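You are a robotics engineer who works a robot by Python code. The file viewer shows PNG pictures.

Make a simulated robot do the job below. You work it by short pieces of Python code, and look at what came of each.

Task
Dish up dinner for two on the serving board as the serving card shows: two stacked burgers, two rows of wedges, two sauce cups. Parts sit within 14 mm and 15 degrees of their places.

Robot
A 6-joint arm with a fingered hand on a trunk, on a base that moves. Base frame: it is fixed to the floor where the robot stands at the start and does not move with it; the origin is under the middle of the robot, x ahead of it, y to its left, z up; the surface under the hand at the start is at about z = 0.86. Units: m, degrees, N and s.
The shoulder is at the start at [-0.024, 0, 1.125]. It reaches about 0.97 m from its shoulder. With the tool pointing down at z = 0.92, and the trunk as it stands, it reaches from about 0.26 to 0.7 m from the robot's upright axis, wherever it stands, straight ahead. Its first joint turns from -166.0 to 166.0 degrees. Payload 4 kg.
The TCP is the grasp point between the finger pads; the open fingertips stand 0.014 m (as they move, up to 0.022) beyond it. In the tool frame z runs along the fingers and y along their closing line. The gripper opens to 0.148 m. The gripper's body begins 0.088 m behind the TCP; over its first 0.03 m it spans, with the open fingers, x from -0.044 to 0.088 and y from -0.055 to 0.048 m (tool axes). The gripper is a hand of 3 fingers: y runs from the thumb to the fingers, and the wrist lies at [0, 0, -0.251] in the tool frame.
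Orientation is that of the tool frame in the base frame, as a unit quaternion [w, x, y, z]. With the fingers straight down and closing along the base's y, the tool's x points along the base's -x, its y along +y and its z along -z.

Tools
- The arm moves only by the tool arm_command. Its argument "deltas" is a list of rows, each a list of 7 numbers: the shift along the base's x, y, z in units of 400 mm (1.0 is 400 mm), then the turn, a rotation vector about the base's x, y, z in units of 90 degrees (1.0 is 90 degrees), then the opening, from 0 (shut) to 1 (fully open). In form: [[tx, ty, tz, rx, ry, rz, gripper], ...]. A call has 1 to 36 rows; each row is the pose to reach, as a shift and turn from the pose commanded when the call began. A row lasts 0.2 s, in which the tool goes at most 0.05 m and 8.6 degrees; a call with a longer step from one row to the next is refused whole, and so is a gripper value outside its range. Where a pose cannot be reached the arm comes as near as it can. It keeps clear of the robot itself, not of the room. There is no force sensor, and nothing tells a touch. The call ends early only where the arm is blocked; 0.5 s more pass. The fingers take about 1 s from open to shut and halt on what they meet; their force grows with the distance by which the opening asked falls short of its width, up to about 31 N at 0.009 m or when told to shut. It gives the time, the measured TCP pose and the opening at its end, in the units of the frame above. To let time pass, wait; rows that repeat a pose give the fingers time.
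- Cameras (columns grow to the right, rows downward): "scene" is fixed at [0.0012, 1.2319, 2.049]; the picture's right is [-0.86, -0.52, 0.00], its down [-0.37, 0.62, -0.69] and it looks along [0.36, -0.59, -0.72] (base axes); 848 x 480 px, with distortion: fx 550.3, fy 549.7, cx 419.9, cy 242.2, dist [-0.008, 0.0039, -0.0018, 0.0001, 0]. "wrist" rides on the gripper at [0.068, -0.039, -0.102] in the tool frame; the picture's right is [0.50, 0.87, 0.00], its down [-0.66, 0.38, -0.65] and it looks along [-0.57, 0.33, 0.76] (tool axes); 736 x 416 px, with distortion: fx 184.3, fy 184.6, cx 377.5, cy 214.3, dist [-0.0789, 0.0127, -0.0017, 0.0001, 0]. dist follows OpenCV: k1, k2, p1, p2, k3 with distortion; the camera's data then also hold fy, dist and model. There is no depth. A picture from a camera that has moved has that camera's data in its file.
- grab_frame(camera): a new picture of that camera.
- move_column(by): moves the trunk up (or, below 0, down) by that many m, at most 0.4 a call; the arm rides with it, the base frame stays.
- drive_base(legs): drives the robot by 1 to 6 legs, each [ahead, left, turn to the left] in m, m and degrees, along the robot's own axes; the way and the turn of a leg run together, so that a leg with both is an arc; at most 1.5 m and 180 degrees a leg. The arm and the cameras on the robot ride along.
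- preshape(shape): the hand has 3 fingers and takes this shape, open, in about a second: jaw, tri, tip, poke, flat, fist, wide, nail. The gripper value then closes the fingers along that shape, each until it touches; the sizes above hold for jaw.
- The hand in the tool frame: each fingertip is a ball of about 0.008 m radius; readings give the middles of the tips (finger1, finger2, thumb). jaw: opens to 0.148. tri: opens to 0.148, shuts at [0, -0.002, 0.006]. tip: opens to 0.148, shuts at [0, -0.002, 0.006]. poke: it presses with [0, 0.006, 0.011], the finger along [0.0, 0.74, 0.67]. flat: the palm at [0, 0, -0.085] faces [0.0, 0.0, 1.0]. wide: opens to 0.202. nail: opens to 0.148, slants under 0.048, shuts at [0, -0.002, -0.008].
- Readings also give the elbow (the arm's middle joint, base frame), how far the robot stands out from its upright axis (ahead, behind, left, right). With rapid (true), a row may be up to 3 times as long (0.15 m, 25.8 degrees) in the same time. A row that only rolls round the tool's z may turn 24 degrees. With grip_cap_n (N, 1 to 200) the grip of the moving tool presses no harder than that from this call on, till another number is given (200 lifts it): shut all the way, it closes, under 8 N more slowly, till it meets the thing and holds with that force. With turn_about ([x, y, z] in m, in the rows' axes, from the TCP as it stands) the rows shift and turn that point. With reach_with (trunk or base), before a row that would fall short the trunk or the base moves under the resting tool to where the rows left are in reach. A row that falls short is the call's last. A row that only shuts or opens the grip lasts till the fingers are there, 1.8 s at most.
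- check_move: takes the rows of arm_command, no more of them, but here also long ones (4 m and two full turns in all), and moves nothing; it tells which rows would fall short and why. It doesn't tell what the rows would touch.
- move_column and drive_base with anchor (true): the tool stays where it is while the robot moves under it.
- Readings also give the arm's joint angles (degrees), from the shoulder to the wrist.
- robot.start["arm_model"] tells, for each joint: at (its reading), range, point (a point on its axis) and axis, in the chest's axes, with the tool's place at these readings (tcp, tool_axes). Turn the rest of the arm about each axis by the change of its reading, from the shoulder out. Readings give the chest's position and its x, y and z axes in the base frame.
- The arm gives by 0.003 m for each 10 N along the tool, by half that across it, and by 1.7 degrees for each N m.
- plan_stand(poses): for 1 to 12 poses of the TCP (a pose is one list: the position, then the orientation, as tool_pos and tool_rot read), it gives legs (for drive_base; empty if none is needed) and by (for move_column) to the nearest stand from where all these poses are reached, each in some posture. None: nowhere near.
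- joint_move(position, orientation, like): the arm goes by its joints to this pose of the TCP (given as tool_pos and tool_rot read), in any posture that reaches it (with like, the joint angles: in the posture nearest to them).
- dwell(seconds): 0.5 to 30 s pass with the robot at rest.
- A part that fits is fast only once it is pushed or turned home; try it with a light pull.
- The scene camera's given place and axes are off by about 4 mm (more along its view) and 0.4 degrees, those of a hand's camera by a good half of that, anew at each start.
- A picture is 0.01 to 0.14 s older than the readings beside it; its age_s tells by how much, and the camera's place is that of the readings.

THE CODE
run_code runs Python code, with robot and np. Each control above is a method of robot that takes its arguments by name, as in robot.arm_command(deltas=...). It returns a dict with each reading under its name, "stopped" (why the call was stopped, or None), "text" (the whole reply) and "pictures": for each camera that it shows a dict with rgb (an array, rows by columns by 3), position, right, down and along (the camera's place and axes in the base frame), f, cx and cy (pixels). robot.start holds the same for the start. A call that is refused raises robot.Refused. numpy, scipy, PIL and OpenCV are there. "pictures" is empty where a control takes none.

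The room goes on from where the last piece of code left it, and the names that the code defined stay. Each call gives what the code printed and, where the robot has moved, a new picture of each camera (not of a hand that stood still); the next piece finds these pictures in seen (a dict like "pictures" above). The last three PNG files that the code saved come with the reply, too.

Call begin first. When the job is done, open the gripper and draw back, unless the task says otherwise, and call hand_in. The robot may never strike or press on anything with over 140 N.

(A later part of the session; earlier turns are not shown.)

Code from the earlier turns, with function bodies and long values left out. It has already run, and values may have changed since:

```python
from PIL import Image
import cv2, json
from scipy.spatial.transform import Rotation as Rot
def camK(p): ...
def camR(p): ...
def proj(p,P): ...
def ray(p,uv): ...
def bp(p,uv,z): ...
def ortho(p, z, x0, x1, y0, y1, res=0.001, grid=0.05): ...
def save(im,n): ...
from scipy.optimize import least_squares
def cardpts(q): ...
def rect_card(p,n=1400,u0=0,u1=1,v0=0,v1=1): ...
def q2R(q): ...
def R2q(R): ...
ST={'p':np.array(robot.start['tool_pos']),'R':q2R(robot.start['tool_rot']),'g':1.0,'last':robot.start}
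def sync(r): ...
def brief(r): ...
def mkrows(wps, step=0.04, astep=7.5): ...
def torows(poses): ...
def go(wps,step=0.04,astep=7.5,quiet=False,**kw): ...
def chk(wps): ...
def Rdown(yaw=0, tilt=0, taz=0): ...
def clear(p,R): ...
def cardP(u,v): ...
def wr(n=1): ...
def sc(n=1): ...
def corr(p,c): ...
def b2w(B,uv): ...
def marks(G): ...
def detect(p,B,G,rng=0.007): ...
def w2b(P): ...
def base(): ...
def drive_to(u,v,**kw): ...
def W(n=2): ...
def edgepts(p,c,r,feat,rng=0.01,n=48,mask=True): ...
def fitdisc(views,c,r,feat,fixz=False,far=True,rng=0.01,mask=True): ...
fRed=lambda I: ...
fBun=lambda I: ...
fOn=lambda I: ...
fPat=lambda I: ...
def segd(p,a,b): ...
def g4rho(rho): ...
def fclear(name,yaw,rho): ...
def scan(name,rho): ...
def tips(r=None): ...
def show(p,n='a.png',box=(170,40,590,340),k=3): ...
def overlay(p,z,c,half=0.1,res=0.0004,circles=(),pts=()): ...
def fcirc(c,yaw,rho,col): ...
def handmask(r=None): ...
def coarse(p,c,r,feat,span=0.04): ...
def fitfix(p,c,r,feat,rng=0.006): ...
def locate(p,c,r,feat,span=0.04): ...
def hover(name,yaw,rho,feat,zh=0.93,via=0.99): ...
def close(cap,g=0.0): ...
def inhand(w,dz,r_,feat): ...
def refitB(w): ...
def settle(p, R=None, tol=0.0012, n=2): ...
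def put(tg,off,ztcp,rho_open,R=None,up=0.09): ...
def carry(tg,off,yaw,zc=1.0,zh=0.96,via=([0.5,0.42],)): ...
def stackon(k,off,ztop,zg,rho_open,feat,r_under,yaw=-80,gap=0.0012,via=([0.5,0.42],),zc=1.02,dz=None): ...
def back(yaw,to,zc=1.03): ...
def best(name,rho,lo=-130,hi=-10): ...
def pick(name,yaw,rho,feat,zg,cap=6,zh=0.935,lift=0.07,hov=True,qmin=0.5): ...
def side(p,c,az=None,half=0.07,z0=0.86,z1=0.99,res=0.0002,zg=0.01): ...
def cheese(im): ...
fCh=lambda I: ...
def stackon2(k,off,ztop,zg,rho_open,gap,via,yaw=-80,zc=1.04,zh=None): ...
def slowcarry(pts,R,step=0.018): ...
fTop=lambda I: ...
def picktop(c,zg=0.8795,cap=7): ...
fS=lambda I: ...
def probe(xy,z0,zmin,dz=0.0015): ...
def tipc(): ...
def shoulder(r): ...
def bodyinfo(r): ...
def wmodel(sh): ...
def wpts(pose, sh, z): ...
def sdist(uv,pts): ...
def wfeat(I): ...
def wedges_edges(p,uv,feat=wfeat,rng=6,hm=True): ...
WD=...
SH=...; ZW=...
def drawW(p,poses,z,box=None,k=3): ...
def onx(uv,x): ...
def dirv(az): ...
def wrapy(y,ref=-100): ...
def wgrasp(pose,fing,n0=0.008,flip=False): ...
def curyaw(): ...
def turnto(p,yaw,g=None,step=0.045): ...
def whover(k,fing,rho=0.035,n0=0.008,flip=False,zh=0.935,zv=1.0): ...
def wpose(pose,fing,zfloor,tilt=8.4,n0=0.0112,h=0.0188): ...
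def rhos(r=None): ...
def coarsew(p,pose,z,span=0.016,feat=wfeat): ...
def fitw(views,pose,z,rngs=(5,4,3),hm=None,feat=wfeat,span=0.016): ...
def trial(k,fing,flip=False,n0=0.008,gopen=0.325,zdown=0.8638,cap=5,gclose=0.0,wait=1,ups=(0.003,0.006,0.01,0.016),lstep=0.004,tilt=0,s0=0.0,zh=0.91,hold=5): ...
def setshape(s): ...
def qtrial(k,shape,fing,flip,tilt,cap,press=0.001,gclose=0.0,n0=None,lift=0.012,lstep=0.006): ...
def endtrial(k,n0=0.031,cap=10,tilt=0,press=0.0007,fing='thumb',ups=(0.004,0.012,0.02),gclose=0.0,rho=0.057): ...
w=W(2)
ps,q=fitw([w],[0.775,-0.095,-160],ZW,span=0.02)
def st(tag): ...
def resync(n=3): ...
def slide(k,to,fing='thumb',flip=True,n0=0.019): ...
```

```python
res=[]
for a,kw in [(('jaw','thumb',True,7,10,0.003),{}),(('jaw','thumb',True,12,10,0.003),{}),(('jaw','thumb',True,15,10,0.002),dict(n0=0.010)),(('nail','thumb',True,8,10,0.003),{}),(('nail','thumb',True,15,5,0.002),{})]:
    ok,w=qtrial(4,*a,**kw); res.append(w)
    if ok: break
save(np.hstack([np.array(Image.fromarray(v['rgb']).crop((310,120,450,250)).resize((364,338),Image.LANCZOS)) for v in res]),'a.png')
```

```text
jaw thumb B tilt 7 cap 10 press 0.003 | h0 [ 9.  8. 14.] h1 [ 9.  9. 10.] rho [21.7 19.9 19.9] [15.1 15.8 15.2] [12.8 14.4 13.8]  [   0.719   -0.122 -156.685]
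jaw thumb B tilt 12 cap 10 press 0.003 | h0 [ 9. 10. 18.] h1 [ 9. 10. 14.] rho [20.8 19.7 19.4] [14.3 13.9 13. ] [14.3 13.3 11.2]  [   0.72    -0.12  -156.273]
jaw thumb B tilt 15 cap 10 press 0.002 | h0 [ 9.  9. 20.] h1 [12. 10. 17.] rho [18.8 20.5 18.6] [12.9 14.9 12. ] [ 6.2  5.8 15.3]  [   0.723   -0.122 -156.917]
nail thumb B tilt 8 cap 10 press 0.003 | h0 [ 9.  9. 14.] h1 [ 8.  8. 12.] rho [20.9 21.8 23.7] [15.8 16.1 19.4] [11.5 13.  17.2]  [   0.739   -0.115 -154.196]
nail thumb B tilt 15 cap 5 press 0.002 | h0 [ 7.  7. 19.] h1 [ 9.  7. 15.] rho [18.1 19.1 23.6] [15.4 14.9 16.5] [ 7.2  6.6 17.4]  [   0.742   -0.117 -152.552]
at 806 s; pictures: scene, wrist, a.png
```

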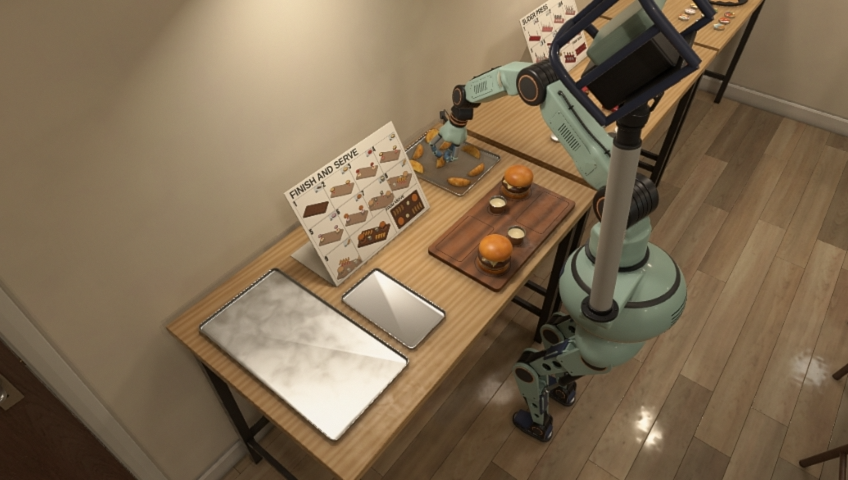

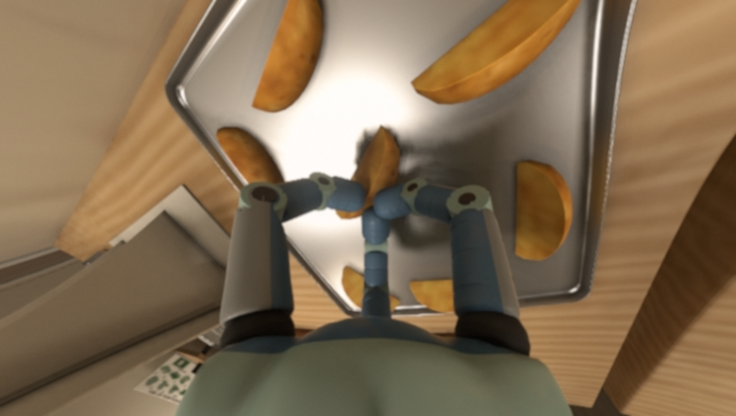

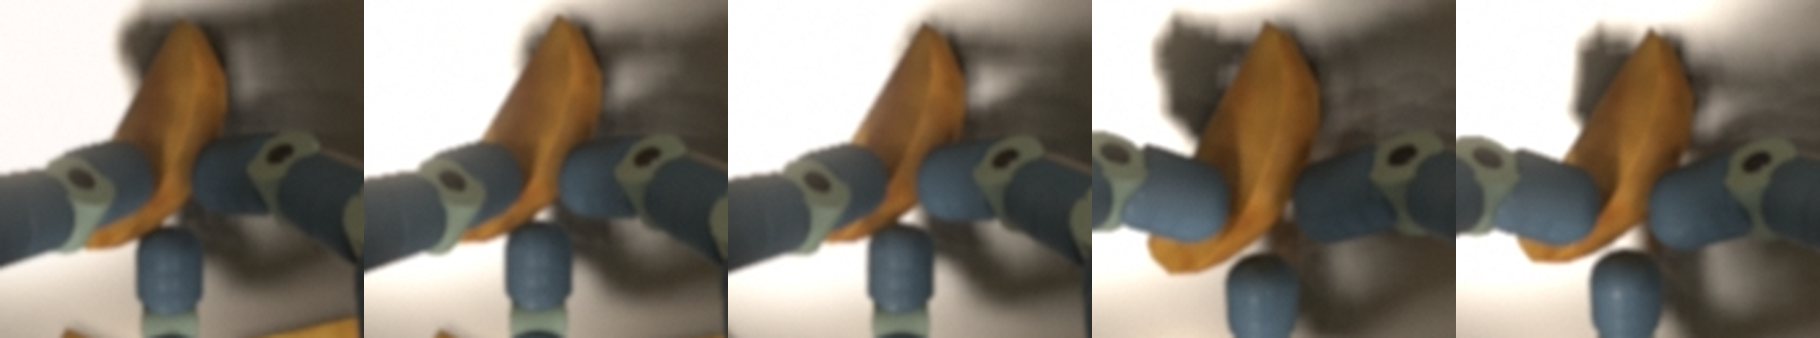

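```python
go([(None,None,0.325)],quiet=True); setshape('jaw'); go([(None,None,g4rho(0.045))],quiet=True)
w=W(2); ps,q=fitw([w],WD[4],ZW); print(ps,q); WD[4]=ps
n=dirv(ps[2]); t=dirv(ps[2]-90); c=np.r_[ps[:2],0]; yaw=wrapy(ps[2]+180+90)
def thumb_at(s,nn,z=0.8803): return c+t*s+n*(nn+0.045)+[0,0,z]
turnto(thumb_at(-0.02,-0.012,0.94),yaw); go([(thumb_at(-0.02,-0.012,0.91),None,None,0.015),(thumb_at(-0.02,-0.012),None,None,0.008)],quiet=True)
log=[]; pp=ps
for i,(s,nn) in enumerate([(-0.02,-0.012),(-0.018,-0.002),(-0.009,0.003),(0.0,0.008),(0.009,0.013),(0.018,0.018)]):
    go([(thumb_at(s,nn),None,None,0.003)],quiet=True); w=W(2); pp,q=fitw([w],pp,ZW,span=0.008); th=tips()[2]-c
    cen=np.r_[pp[:2],0]+dirv(pp[2])*0.012-c
    print('thumb s,n',round(th@t*1000,1),round(th@n*1000,1),'wedge centre s,n',round(cen@t*1000,1),round(cen@n*1000,1),'turn',round(pp[2]-ps[2],1),'q',q)
WD[4]=pp
go([(ST['p']-n*0.005,None,None),(ST['p']-n*0.005+[0,0,0.05],None,None,0.012)],quiet=True)
```

```text
[   0.746    -0.1154 -151.3806] 1.0
thumb s,n -21.3 -11.8 wedge centre s,n -0.4 11.6 turn -0.6 q 0.86
thumb s,n -18.5 -1.3 wedge centre s,n -0.2 12.3 turn 0.6 q 0.84
thumb s,n -9.0 2.8 wedge centre s,n 0.2 16.2 turn -3.2 q 0.76
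thumb s,n 0.9 9.2 wedge centre s,n 3.3 22.3 turn -3.9 q 0.76
thumb s,n 8.3 12.6 wedge centre s,n 7.0 27.5 turn -3.3 q 0.68
thumb s,n 17.8 16.9 wedge centre s,n 9.2 31.1 turn -2.2 q 0.72
at 821 s; pictures: scene, wrist
```

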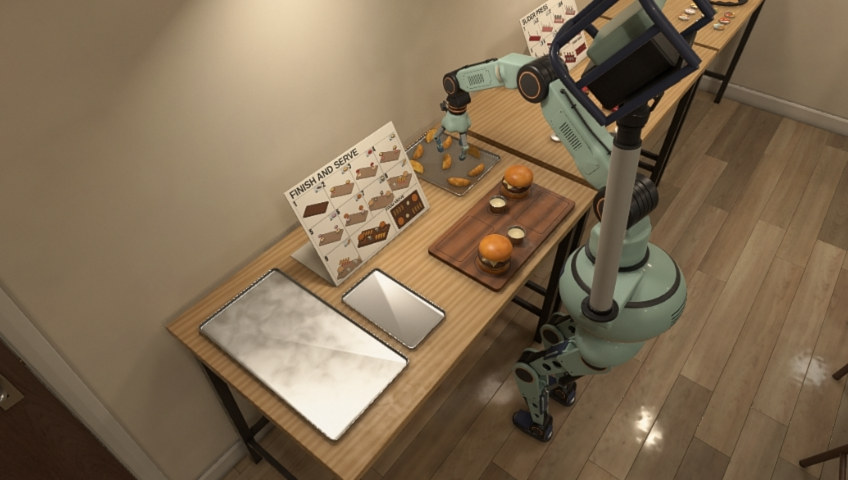

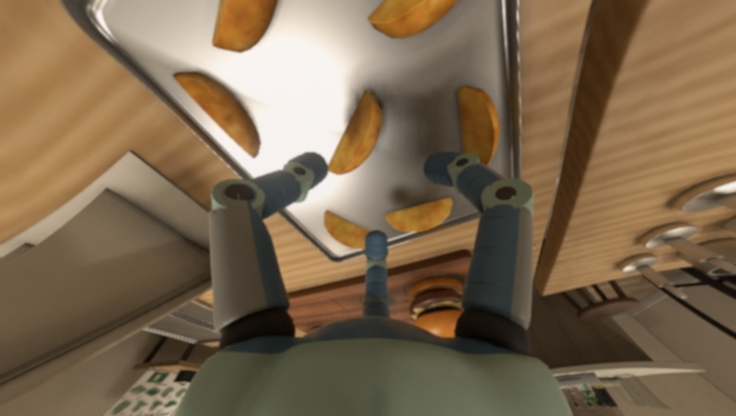

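```python
RV=[]
turnto([0.68,-0.06,0.97],-127)
go([([0.69,-0.085,0.925],None,None,0.015)],quiet=True); RV.append(W(3))
go([([0.69,-0.085,0.96],None,None,0.02)],quiet=True); turnto([0.70,-0.02,0.96],-37); go([([0.70,-0.02,0.925],None,None,0.015)],quiet=True); RV.append(W(3))
go([([0.70,-0.06,0.96],None,None,0.02)],quiet=True); turnto([0.70,-0.06,0.96],50); go([([0.70,-0.06,0.925],None,None,0.015)],quiet=True); RV.append(W(3))
for i,v in enumerate(RV): print(v['position'])
save(np.hstack([ortho(v,0.865,0.64,0.76,-0.06,0.04,0.0002,0.01) for v in RV]),'a.png')
```

```text
[ 0.6996 -0.0084  1.0285]
[ 0.6241 -0.0103  1.0298]
[ 0.6873 -0.136   1.0284]
at 835 s; pictures: scene, wrist, a.png
```

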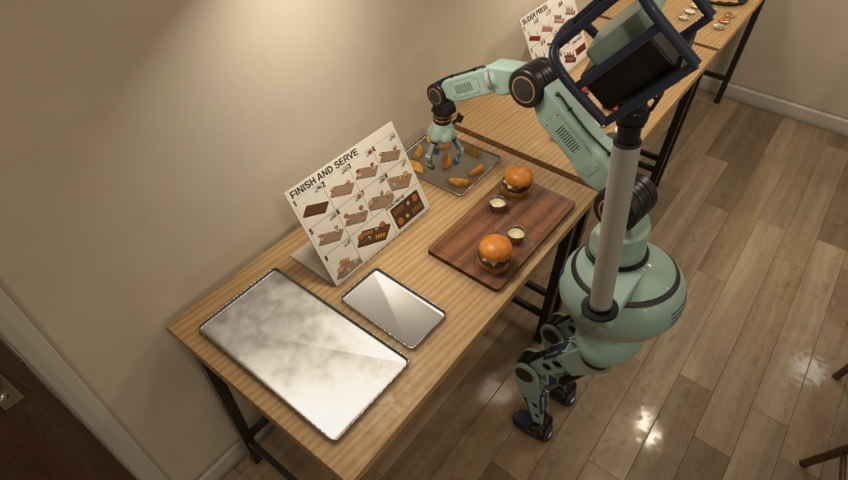

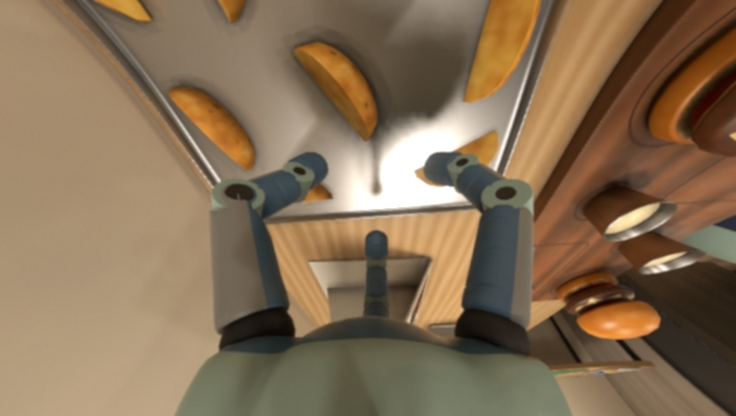

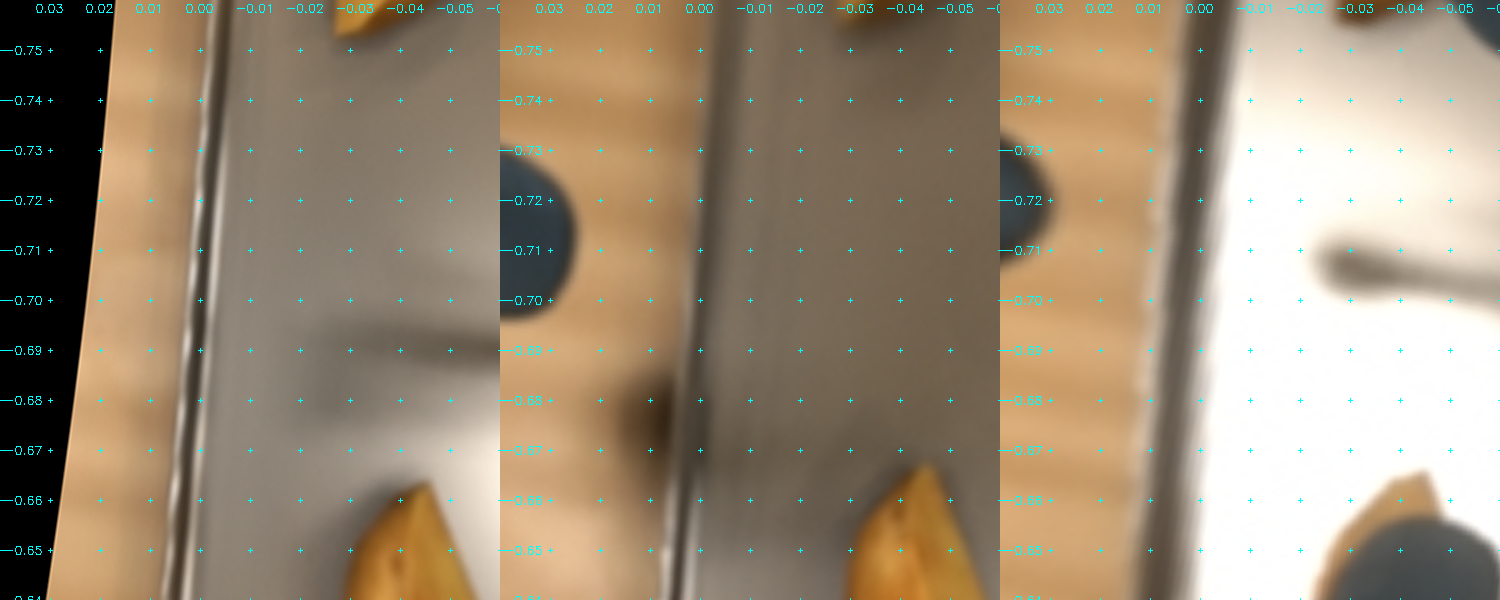

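```python
WAZ=86.1
def wallO(x): return np.array([x,0.0035-0.068*(x-0.70),0.865])
NW=dirv(WAZ); TW=dirv(WAZ-90)
def stagepose(x,na=-0.053): P=wallO(x)+NW*na; return np.array([P[0],P[1],WAZ])
def slide(k,to,fing='thumb',flip=True,n0=0.019,s0=0.0,ro=0.030,via=(),stay=False,rc=0.0215):
    go([(None,None,g4rho(ro))],quiet=True)
    def gp(ps): 
        p,yaw=wgrasp(ps,fing,n0,flip); return p+dirv(ps[2]-90)*s0,yaw
    if ST['p'][2]<0.935: go([(np.r_[ST['p'][:2],0.94],None,None,0.02)],quiet=True)
    p,yaw=gp(WD[k]); turnto([p[0],p[1],0.945],yaw); go([([p[0],p[1],0.93],None,None,0.02)],quiet=True)
    w=W(1); ps,q=fitw([w],WD[k],ZW,span=0.008); print('at',ps,q); assert q>0.55
    p,yaw=gp(ps)
    go([([p[0],p[1],0.91],Rdown(yaw),None,0.012),([p[0],p[1],0.8805],None,None,0.008)],quiet=True)
    r=go([(None,None,g4rho(rc))],quiet=True,grip_cap_n=3)
    for v in list(via)+[to]:
        p,yaw=gp(np.array(v,float)); go([([p[0],p[1],0.8805],Rdown(yaw),None,0.008)],astep=5,quiet=True)
    WD[k]=np.array(to,float)
    if stay: return
    go([(None,None,g4rho(ro))],quiet=True); go([([p[0],p[1],0.93],None,None,0.012)],quiet=True)
    w=W(1); ps,q=fitw([w],to,ZW,span=0.008); print('now',ps,q); WD[k]=ps
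slide(1,stagepose(0.655),s0=0.003,ro=0.029)
def rollpose(O,nth,tau,rho=0.019,hth=0.008,s=0.0,az=None):
    az=WAZ if az is None else az; n=dirv(az); t=np.radians(tau); z=np.array([0,0,1.])
    th=O+n*nth+dirv(az-90)*s+z*hth
    return th+rho*(n*np.cos(t)+z*np.sin(t))-0.006*(n*np.sin(t)-z*np.cos(t)), Rdown(az-90,tau,az)
def crop(v,box=(290,120,470,270),k=3.2): 
    im=Image.fromarray(v['rgb']).crop(box); return np.array(im.resize((int(im.width*k),int(im.height*k)),Image.LANCZOS))
def sheet(vs,name='a.png',**kw):
    ims=[crop(v,**kw) for v in vs]
    while len(ims)%3: ims.append(ims[0]*0)
    save(np.vstack([np.hstack(ims[i:i+3]) for i in range(0,len(ims),3)]),name)
A=np.r_[WD[1][:2],0.865]
p,R=rollpose(A,-0.0015,0); go([(p+[0,0,0.025],R,None,0.012),(p,R,None,0.007)],quiet=True)
r=go([(None,None,g4rho(0.017))],quiet=True,grip_cap_n=4); r=go([(None,None,None)]*2,quiet=True); print(rhos(),tips()[:,2]-0.865); vs=[W(1)]
for tau in (10,20,30):
    r=go([(*rollpose(A,-0.0015-0.005*t/30,t,hth=0.008-0.001*t/30),None) for t in (tau-5,tau)],astep=3,quiet=True); print(tau,rhos(),tips()[:,2]-0.865); vs.append(W(1))
sheet(vs)
```

```text
at [  0.6292  -0.0599 112.026 ] 0.9
now [ 0.6518 -0.0495 92.4913] 0.8
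[0.0188 0.0185 0.0226] [0.0102 0.0104 0.0108]
10 [0.0174 0.0185 0.0213] [0.0146 0.0145 0.0093]
20 [0.0174 0.0185 0.0199] [0.0191 0.0193 0.0107]
30 [0.0174 0.0184 0.0201] [0.0236 0.0234 0.0089]
at 853 s; pictures: scene, wrist, a.png
```

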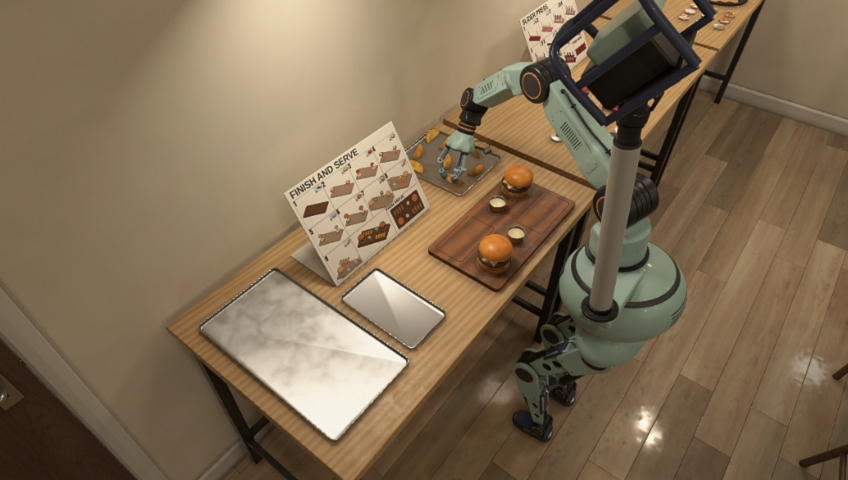

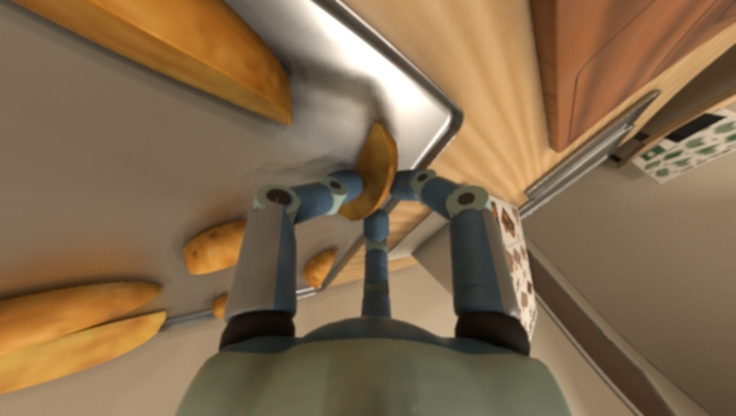

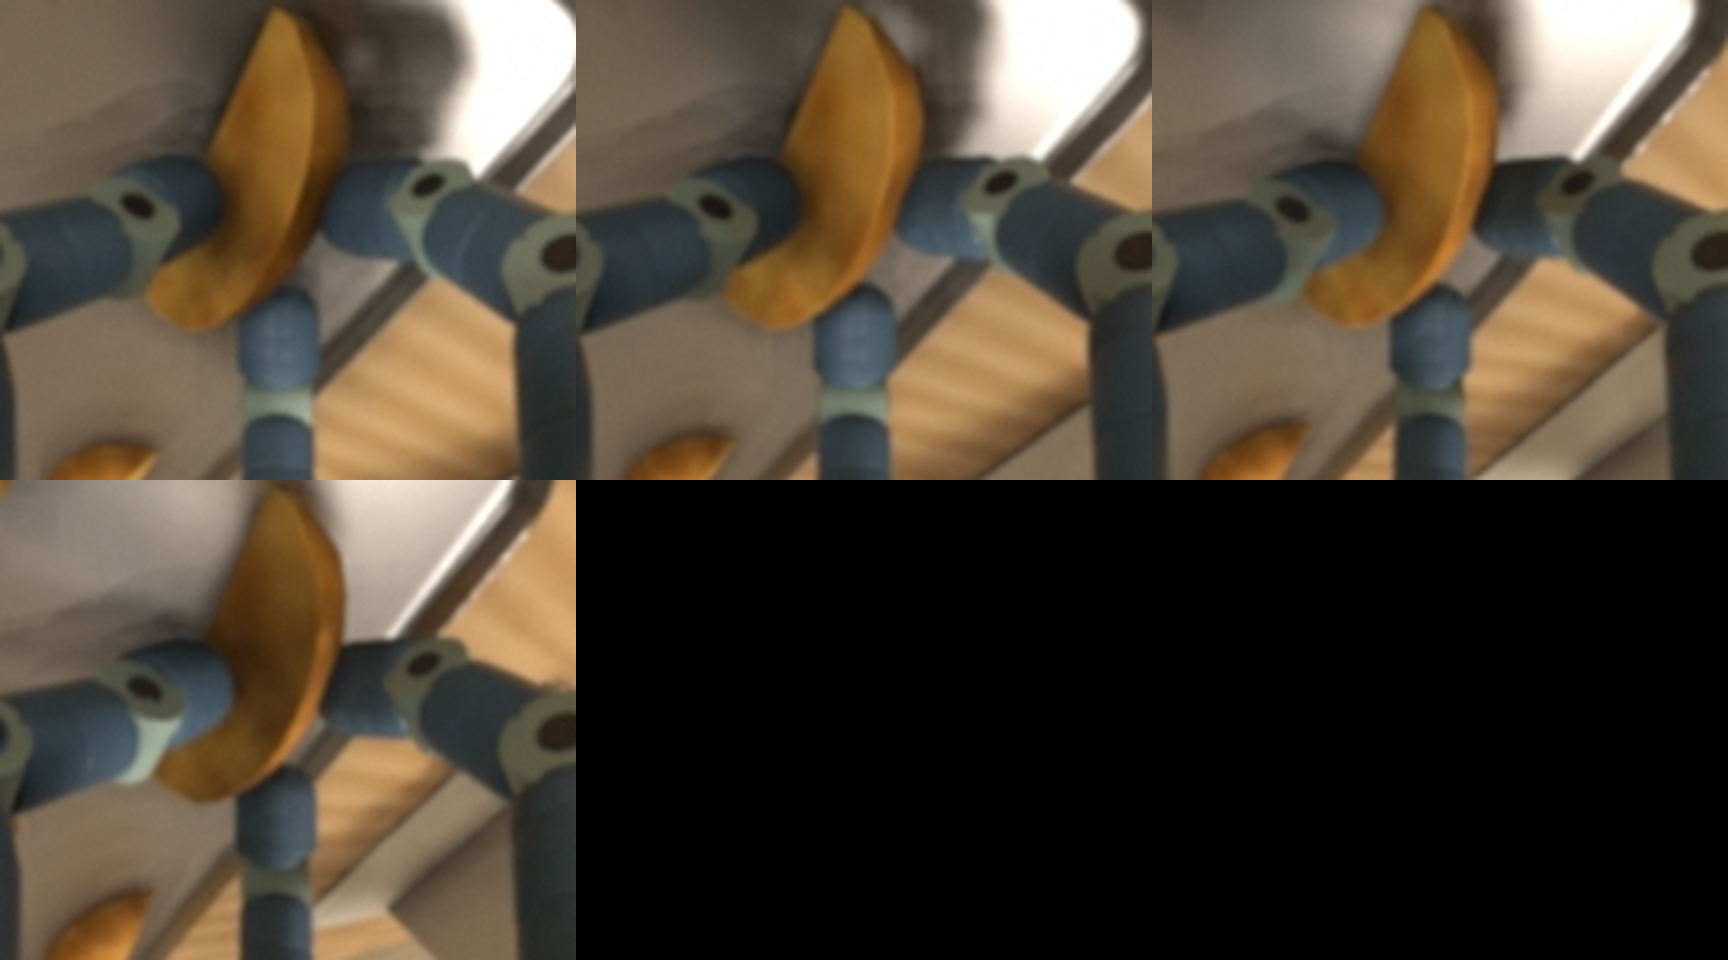

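```python
import inspect
A=np.r_[WD[1][:2],0.865]
print(np.dot(A-wallO(0.655),NW))
w0=W(1)
p=ST['p']+NW*0.020
r=go([(p,None,None,0.006)],quiet=True); print(rhos(r).round(4),((tips(r)-wallO(0.655))@NW*1000).round(1),((tips(r)[:,2]-0.865)*1000).round(1))
w1=W(1)
p=ST['p']+NW*0.016
r=go([(p,None,None,0.006)],quiet=True); print(rhos(r).round(4),((tips(r)-wallO(0.655))@NW*1000).round(1),((tips(r)[:,2]-0.865)*1000).round(1))
w2=W(1)
sheet([w0,w1,w2],box=(250,100,510,300),k=2.4)
```

```text
-0.05612943411861224
[0.0174 0.0184 0.0201] [-19.1 -18.2 -43.4] [23.1 23.   8.4]
[0.0186 0.0182 0.0201] [ -4.8  -5.6 -29.7] [25.  25.8  9.7]
at 855 s; pictures: scene, wrist, a.png
```

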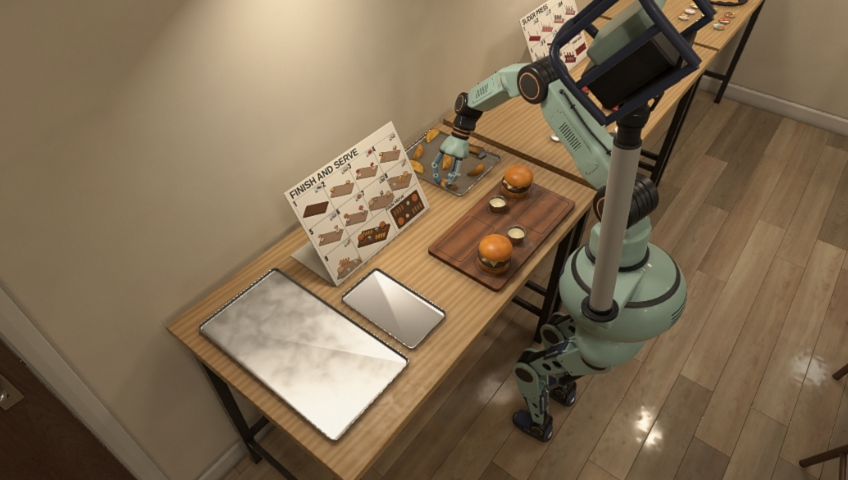

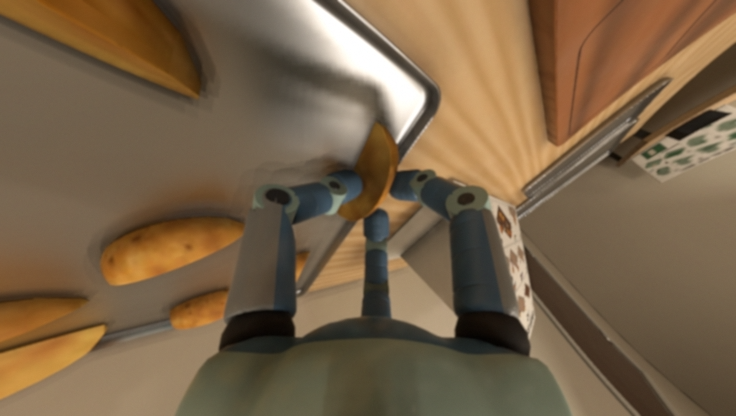

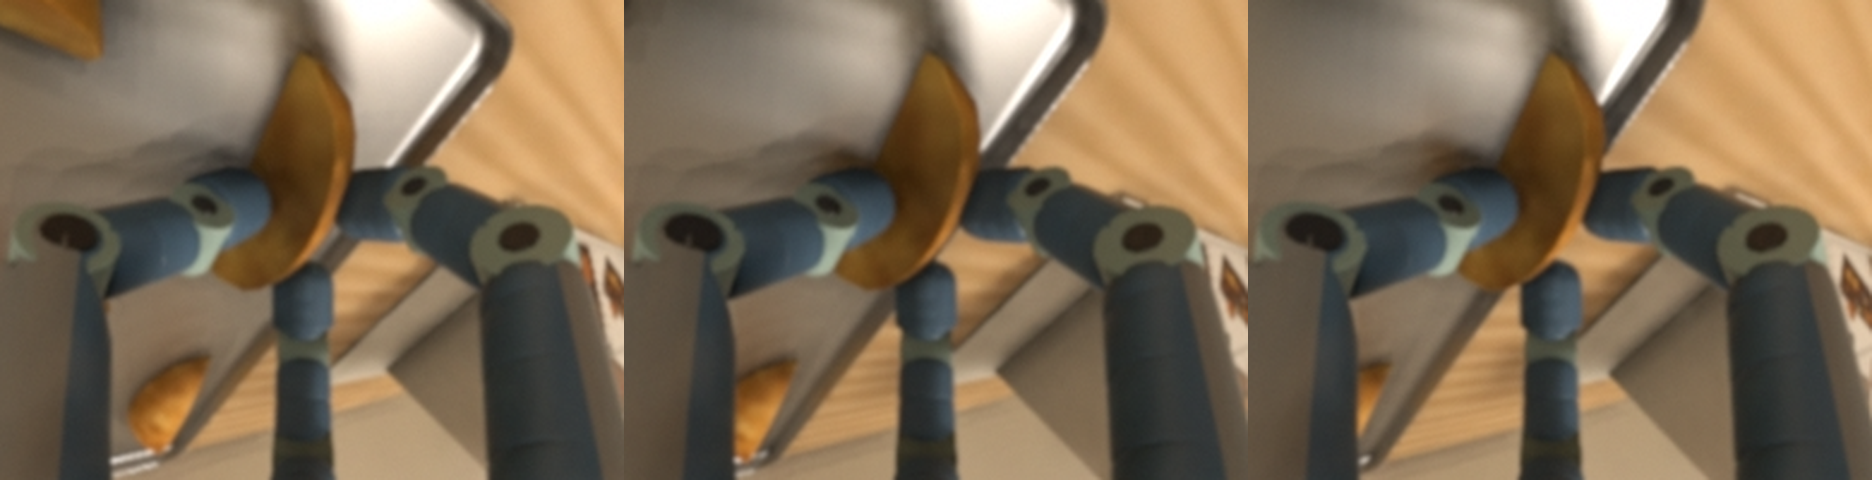

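```python
def rep(r=None,x=0.655):
    r=r or ST['last']; T=tips(r); print('rho',(rhos(r)*1000).round(1),'n',((T-wallO(x))@NW*1000).round(1),'s',((T-wallO(x))@TW*1000).round(1),'h',((T[:,2]-0.865)*1000).round(1),'cmd',((ST['p']-wallO(x))@NW*1000).round(1),ST['p'].round(4))
rep()
p=ST['p']+NW*0.005
r=go([(p,None,None,0.005)],quiet=True); rep()
w0=W(1)
r=go([(None,None,g4rho(0.022))],quiet=True); rep()
w1=W(1)
r=go([(None,None,g4rho(0.027))],quiet=True); rep()
w2=W(1)
sheet([w0,w1,w2],box=(250,100,510,300),k=2.4)
```

```text
rho [18.6 18.2 20.1] n [ -4.8  -5.6 -29.7] s [-15.2  16.9   0.5] h [25.  25.8  9.7] cmd -13.2 [ 0.6548 -0.0066  0.8867]
rho [17.1 18.2 20.1] n [ -0.3  -0.3 -24.4] s [-13.1  17.5   1. ] h [23.8 23.8  7.7] cmd -8.2 [ 0.6551 -0.0016  0.8867]
rho [18.1 19.1 20.9] n [  2.    1.9 -25. ] s [-13.8  17.4   0.4] h [24.5 24.1  9.2] cmd -8.2 [ 0.6551 -0.0016  0.8867]
rho [22.9 23.6 24. ] n [  5.4   5.  -25.5] s [-18.1  22.7   1.6] h [24.8 23.5  7.1] cmd -8.2 [ 0.6551 -0.0016  0.8867]
at 857 s; pictures: scene, wrist, a.png
```

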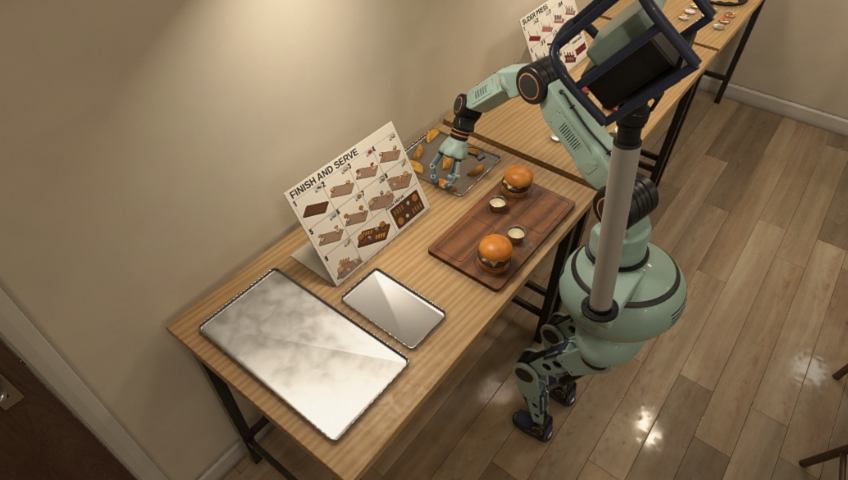

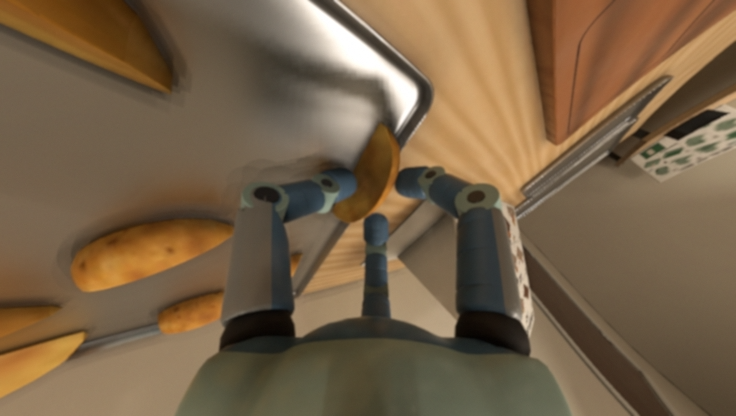

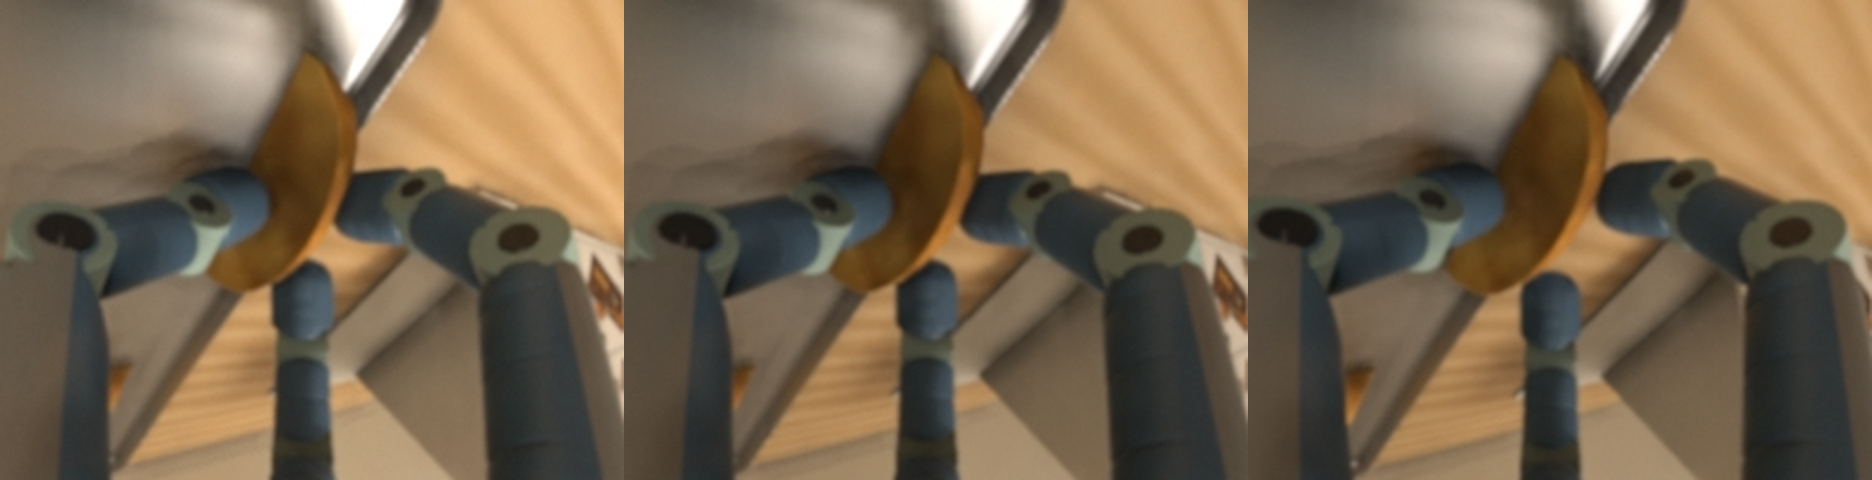

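```python
O=wallO(0.655)
p,R=rollpose(O,-0.028,30,rho=0.027,hth=0.010); go([(p,R,None,0.005)],quiet=True); rep()
p,R=rollpose(O,-0.030,20,rho=0.031,hth=0.016); go([(p,R,g4rho(0.031),0.005)],astep=5,quiet=True); rep()
p,R=rollpose(O,-0.031,10,rho=0.031,hth=0.024); go([(p,R,None,0.006)],astep=5,quiet=True); rep()
p,R=rollpose(O,-0.031,0,rho=0.031,hth=0.045); go([(p,R,None,0.01)],astep=5,quiet=True); rep()
w0=W(2)
save(crop(w0,box=(250,60,510,300),k=4),'a.png')
```

```text
rho [23.8 23.3 27.5] n [  5.3   6.1 -27.7] s [-20.4  19.9  -0.1] h [31.3 30.5  9.5] cmd -7.6 [ 0.6545 -0.001   0.8937]
rho [31.6 30.7 31.7] n [ 15.4  15.1 -28.4] s [-25.8  28.7   2.7] h [34.8 33.8 17.4] cmd -2.9 [0.6548 0.0036 0.8972]
rho [31.6 30.7 31.7] n [ 15.6  15.2 -30.5] s [-25.1  29.4   3.5] h [34.  33.  24.2] cmd -1.5 [0.6549 0.0051 0.9003]
rho [31.6 30.7 31.7] n [ 15.7  15.2 -31.4] s [-26.4  28.1   2.3] h [47.3 46.3 46.1] cmd 0.0 [0.655  0.0066 0.916 ]
at 860 s; pictures: scene, wrist, a.png
```

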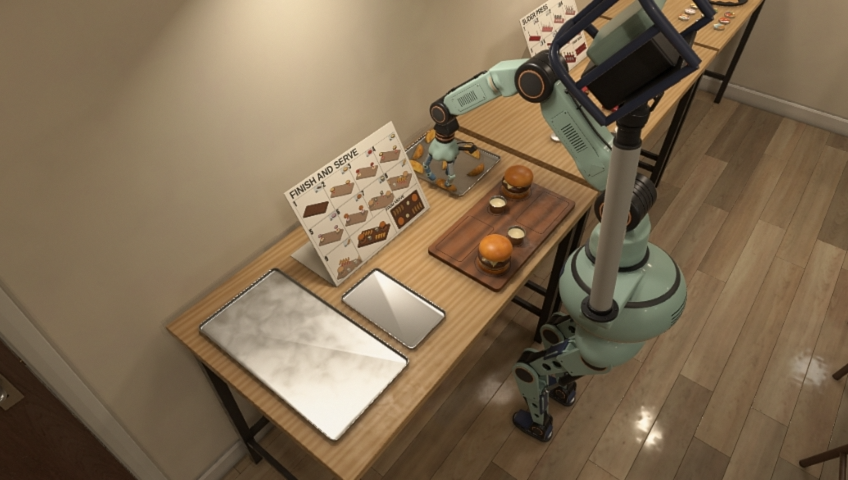

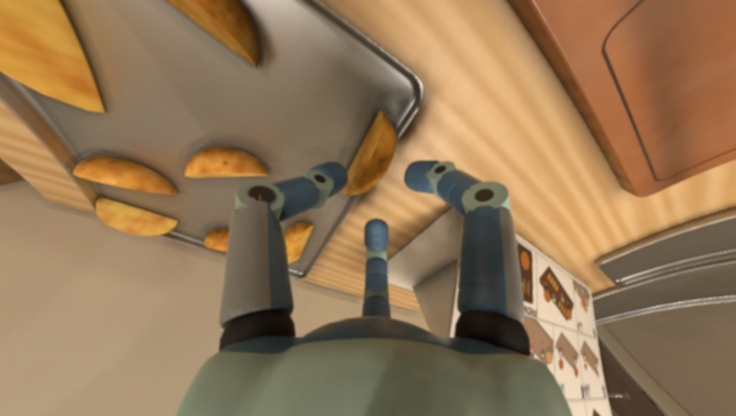

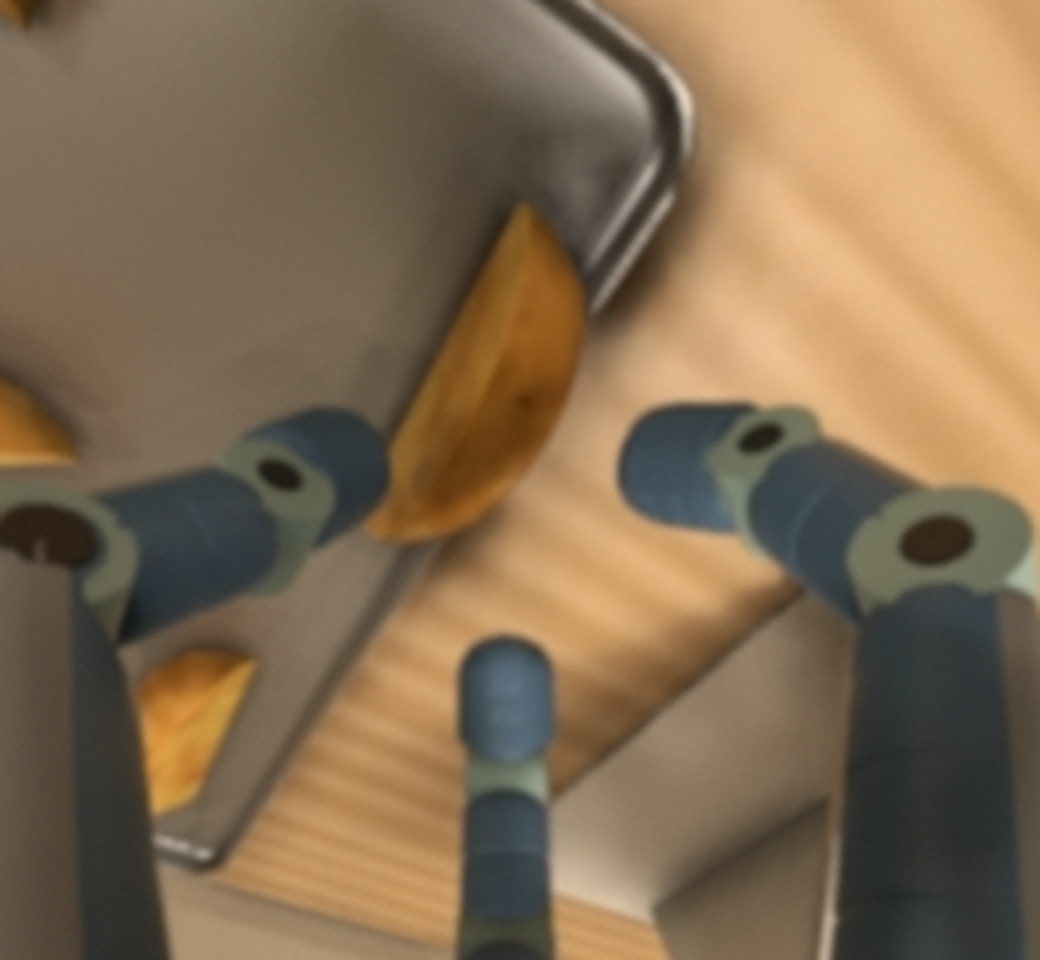

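```python
print(SH,ZW)
def wpts3(A,az,phi,hl=0.038,r=0.029,ang=60):
    n=dirv(az); t=dirv(az-90); z=np.array([0,0,1.]); out=[]
    S=np.linspace(-1,1,25)
    for a in np.linspace(phi,phi+ang,5):
        d=n*np.cos(np.radians(a))+z*np.sin(np.radians(a))
        out.append(np.array([A+t*hl*s+d*r*np.sqrt(1-s*s) for s in S]))
    return out
def draw3(w,A,az,phi,box=(320,90,440,220),k=8):
    im=crop(w,box=box,k=k); C=wpts3(A,az,phi)
    for c,col in [(C[0],(0,255,0)),(C[-1],(255,0,0)),(C[0][[0,-1]],(0,0,255))]:
        uv=(proj(w,c)+0.5-np.array(box[:2]))*k
        cv2.polylines(im,[uv.round().astype(np.int32)],False,col,1,cv2.LINE_AA)
    return im
save(np.hstack([draw3(w0,O+NW*-0.017+np.array([0,0,dz]),WAZ,33) for dz in (0,0.003)]),'a.png')
```

```text
[0.0382 0.0288 1.035  0.9876 2.1805] 0.868272867281199
at 860 s; pictures: a.png
```

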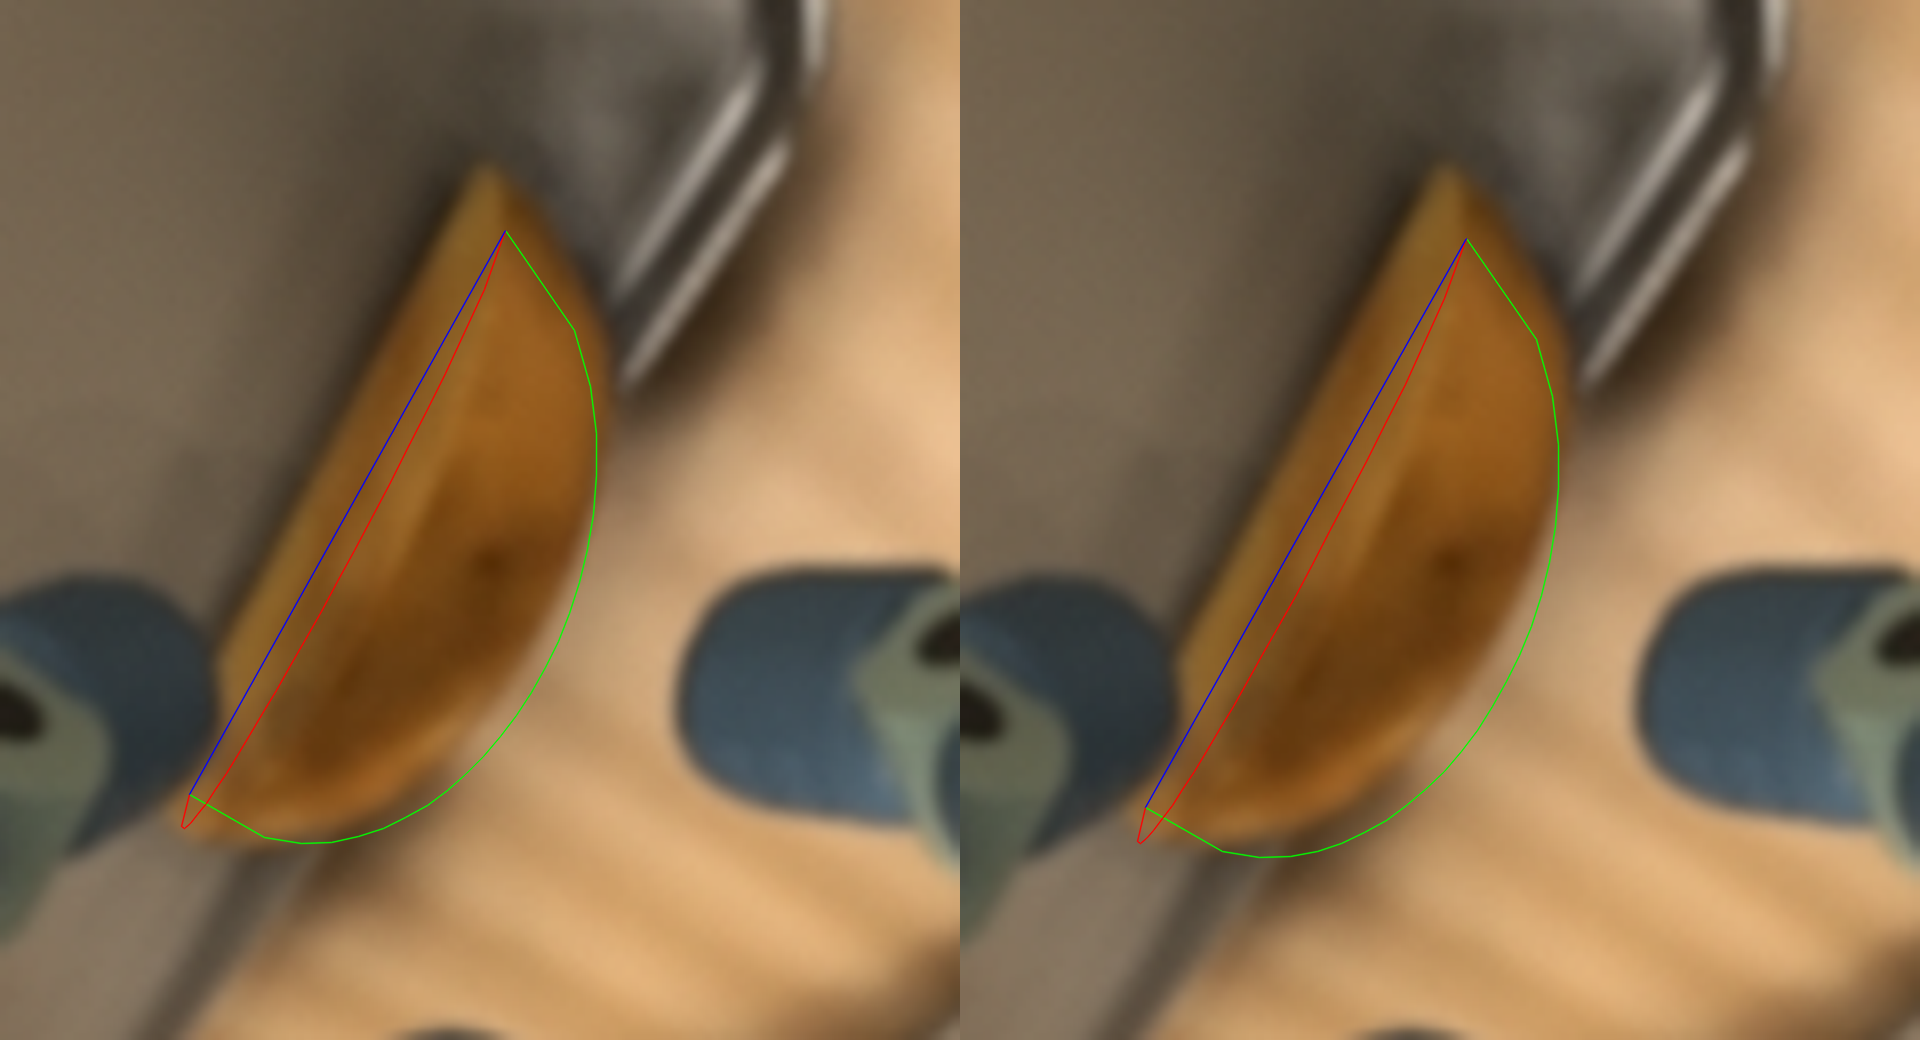

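```python
cv=lambda P:np.array(P,float)/8+np.array([320,90])-0.5
tipN=cv([[488,160]]); apx=cv([[400,310],[300,500],[222,650]]); top=cv([[480,330],[440,480],[400,570],[335,690],[275,790]]); bot=cv([[560,255],[612,380],[590,520],[530,660],[440,770],[330,830],[230,845]])
def pd(C,P):
    out=[]
    for q in P:
        a,b=C[:-1],C[1:]; t=np.clip(((q-a)*(b-a)).sum(1)/((b-a)**2).sum(1),0,1); out.append(np.linalg.norm(a+(b-a)*t[:,None]-q,axis=1).min())
    return np.array(out)
def res(x,dz):
    A=O+NW*x[0]*1e-3+TW*x[1]*1e-3+np.array([0,0,dz]); C=wpts3(A,WAZ+x[2],x[3])
    c0,c1=proj(w0,C[0]),proj(w0,C[-1])
    return np.r_[(c0[0]-tipN[0]),pd(c0[[0,-1]],apx),pd(c1,top),pd(c0,bot)]
for dz in (0,0.003):
    s=least_squares(res,[-20,-3,0,25],args=(dz,),loss='soft_l1'); print(dz,s.x.round(1),s.fun.round(1))
x=s.x
save(draw3(w0,O+NW*x[0]*1e-3+TW*x[1]*1e-3+np.array([0,0,dz]),WAZ+x[2],x[3]),'a.png')
```

```text
0 [-20.4  -3.7   2.3  15.6] [-0.8  0.9  1.3  2.   2.5  0.1  0.4  0.1  0.4  1.1  0.2  1.5  0.2  0.
  2.   4.4  7.7]
0.003 [-21.2  -4.2   1.6  15.2] [-0.8  0.8  1.   1.4  1.7  0.2  0.3  0.1  0.3  1.1  0.2  1.5  0.2  0.1
  1.6  3.7  6.5]
at 860 s; pictures: a.png
```

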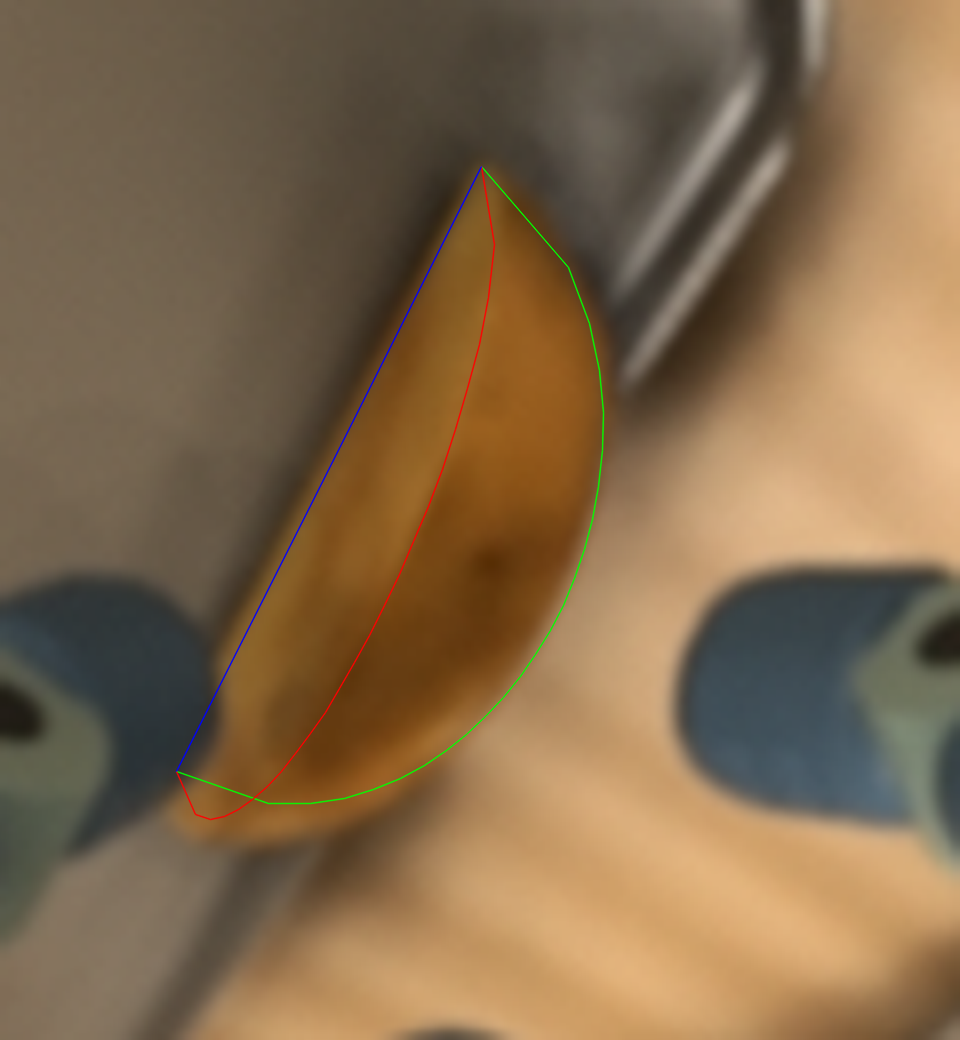

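```python
p,R=rollpose(O,-0.032,-3,rho=0.032,hth=0.030,s=-0.004); go([(p,R,g4rho(0.034),0.008)],quiet=True)
p,R=rollpose(O,-0.032,-3,rho=0.032,hth=0.014,s=-0.004); go([(p,R,None,0.006)],quiet=True); rep()
V=[W(1)]
for rho in (0.029,0.025,0.021,0.016):
    r=go([(None,None,g4rho(rho))],quiet=True,grip_cap_n=4); rep(); V.append(W(1))
sheet(V,box=(290,100,470,270),k=3.4)
```

```text
rho [33.5 33.4 34.4] n [ 16.7  17.  -34.5] s [-32.9  24.8  -4.4] h [12.1 11.7 14.2] cmd 0.3 [0.651  0.0071 0.8833]
rho [28.7 29.8 29.4] n [ 13.5  15.  -29.5] s [-29.2  21.7  -4.6] h [12.4 11.5 13.9] cmd 0.3 [0.651  0.0071 0.8833]
rho [25.7 24.9 25.3] n [ 12.5  11.4 -25.4] s [-26.2  18.1  -4.2] h [11.2 11.6 13.7] cmd 0.3 [0.651  0.0071 0.8833]
rho [20.3 21.3 23. ] n [ 10.5  11.4 -23.1] s [-20.1  15.1  -2.8] h [12.2 12.1 13.9] cmd 0.3 [0.651  0.0071 0.8833]
rho [20.3 20.3 21.7] n [ 10.7  11.  -21.8] s [-20.   14.2  -2.5] h [13.  12.3 12.6] cmd 0.3 [0.651  0.0071 0.8833]
at 866 s; pictures: scene, wrist, a.png
```

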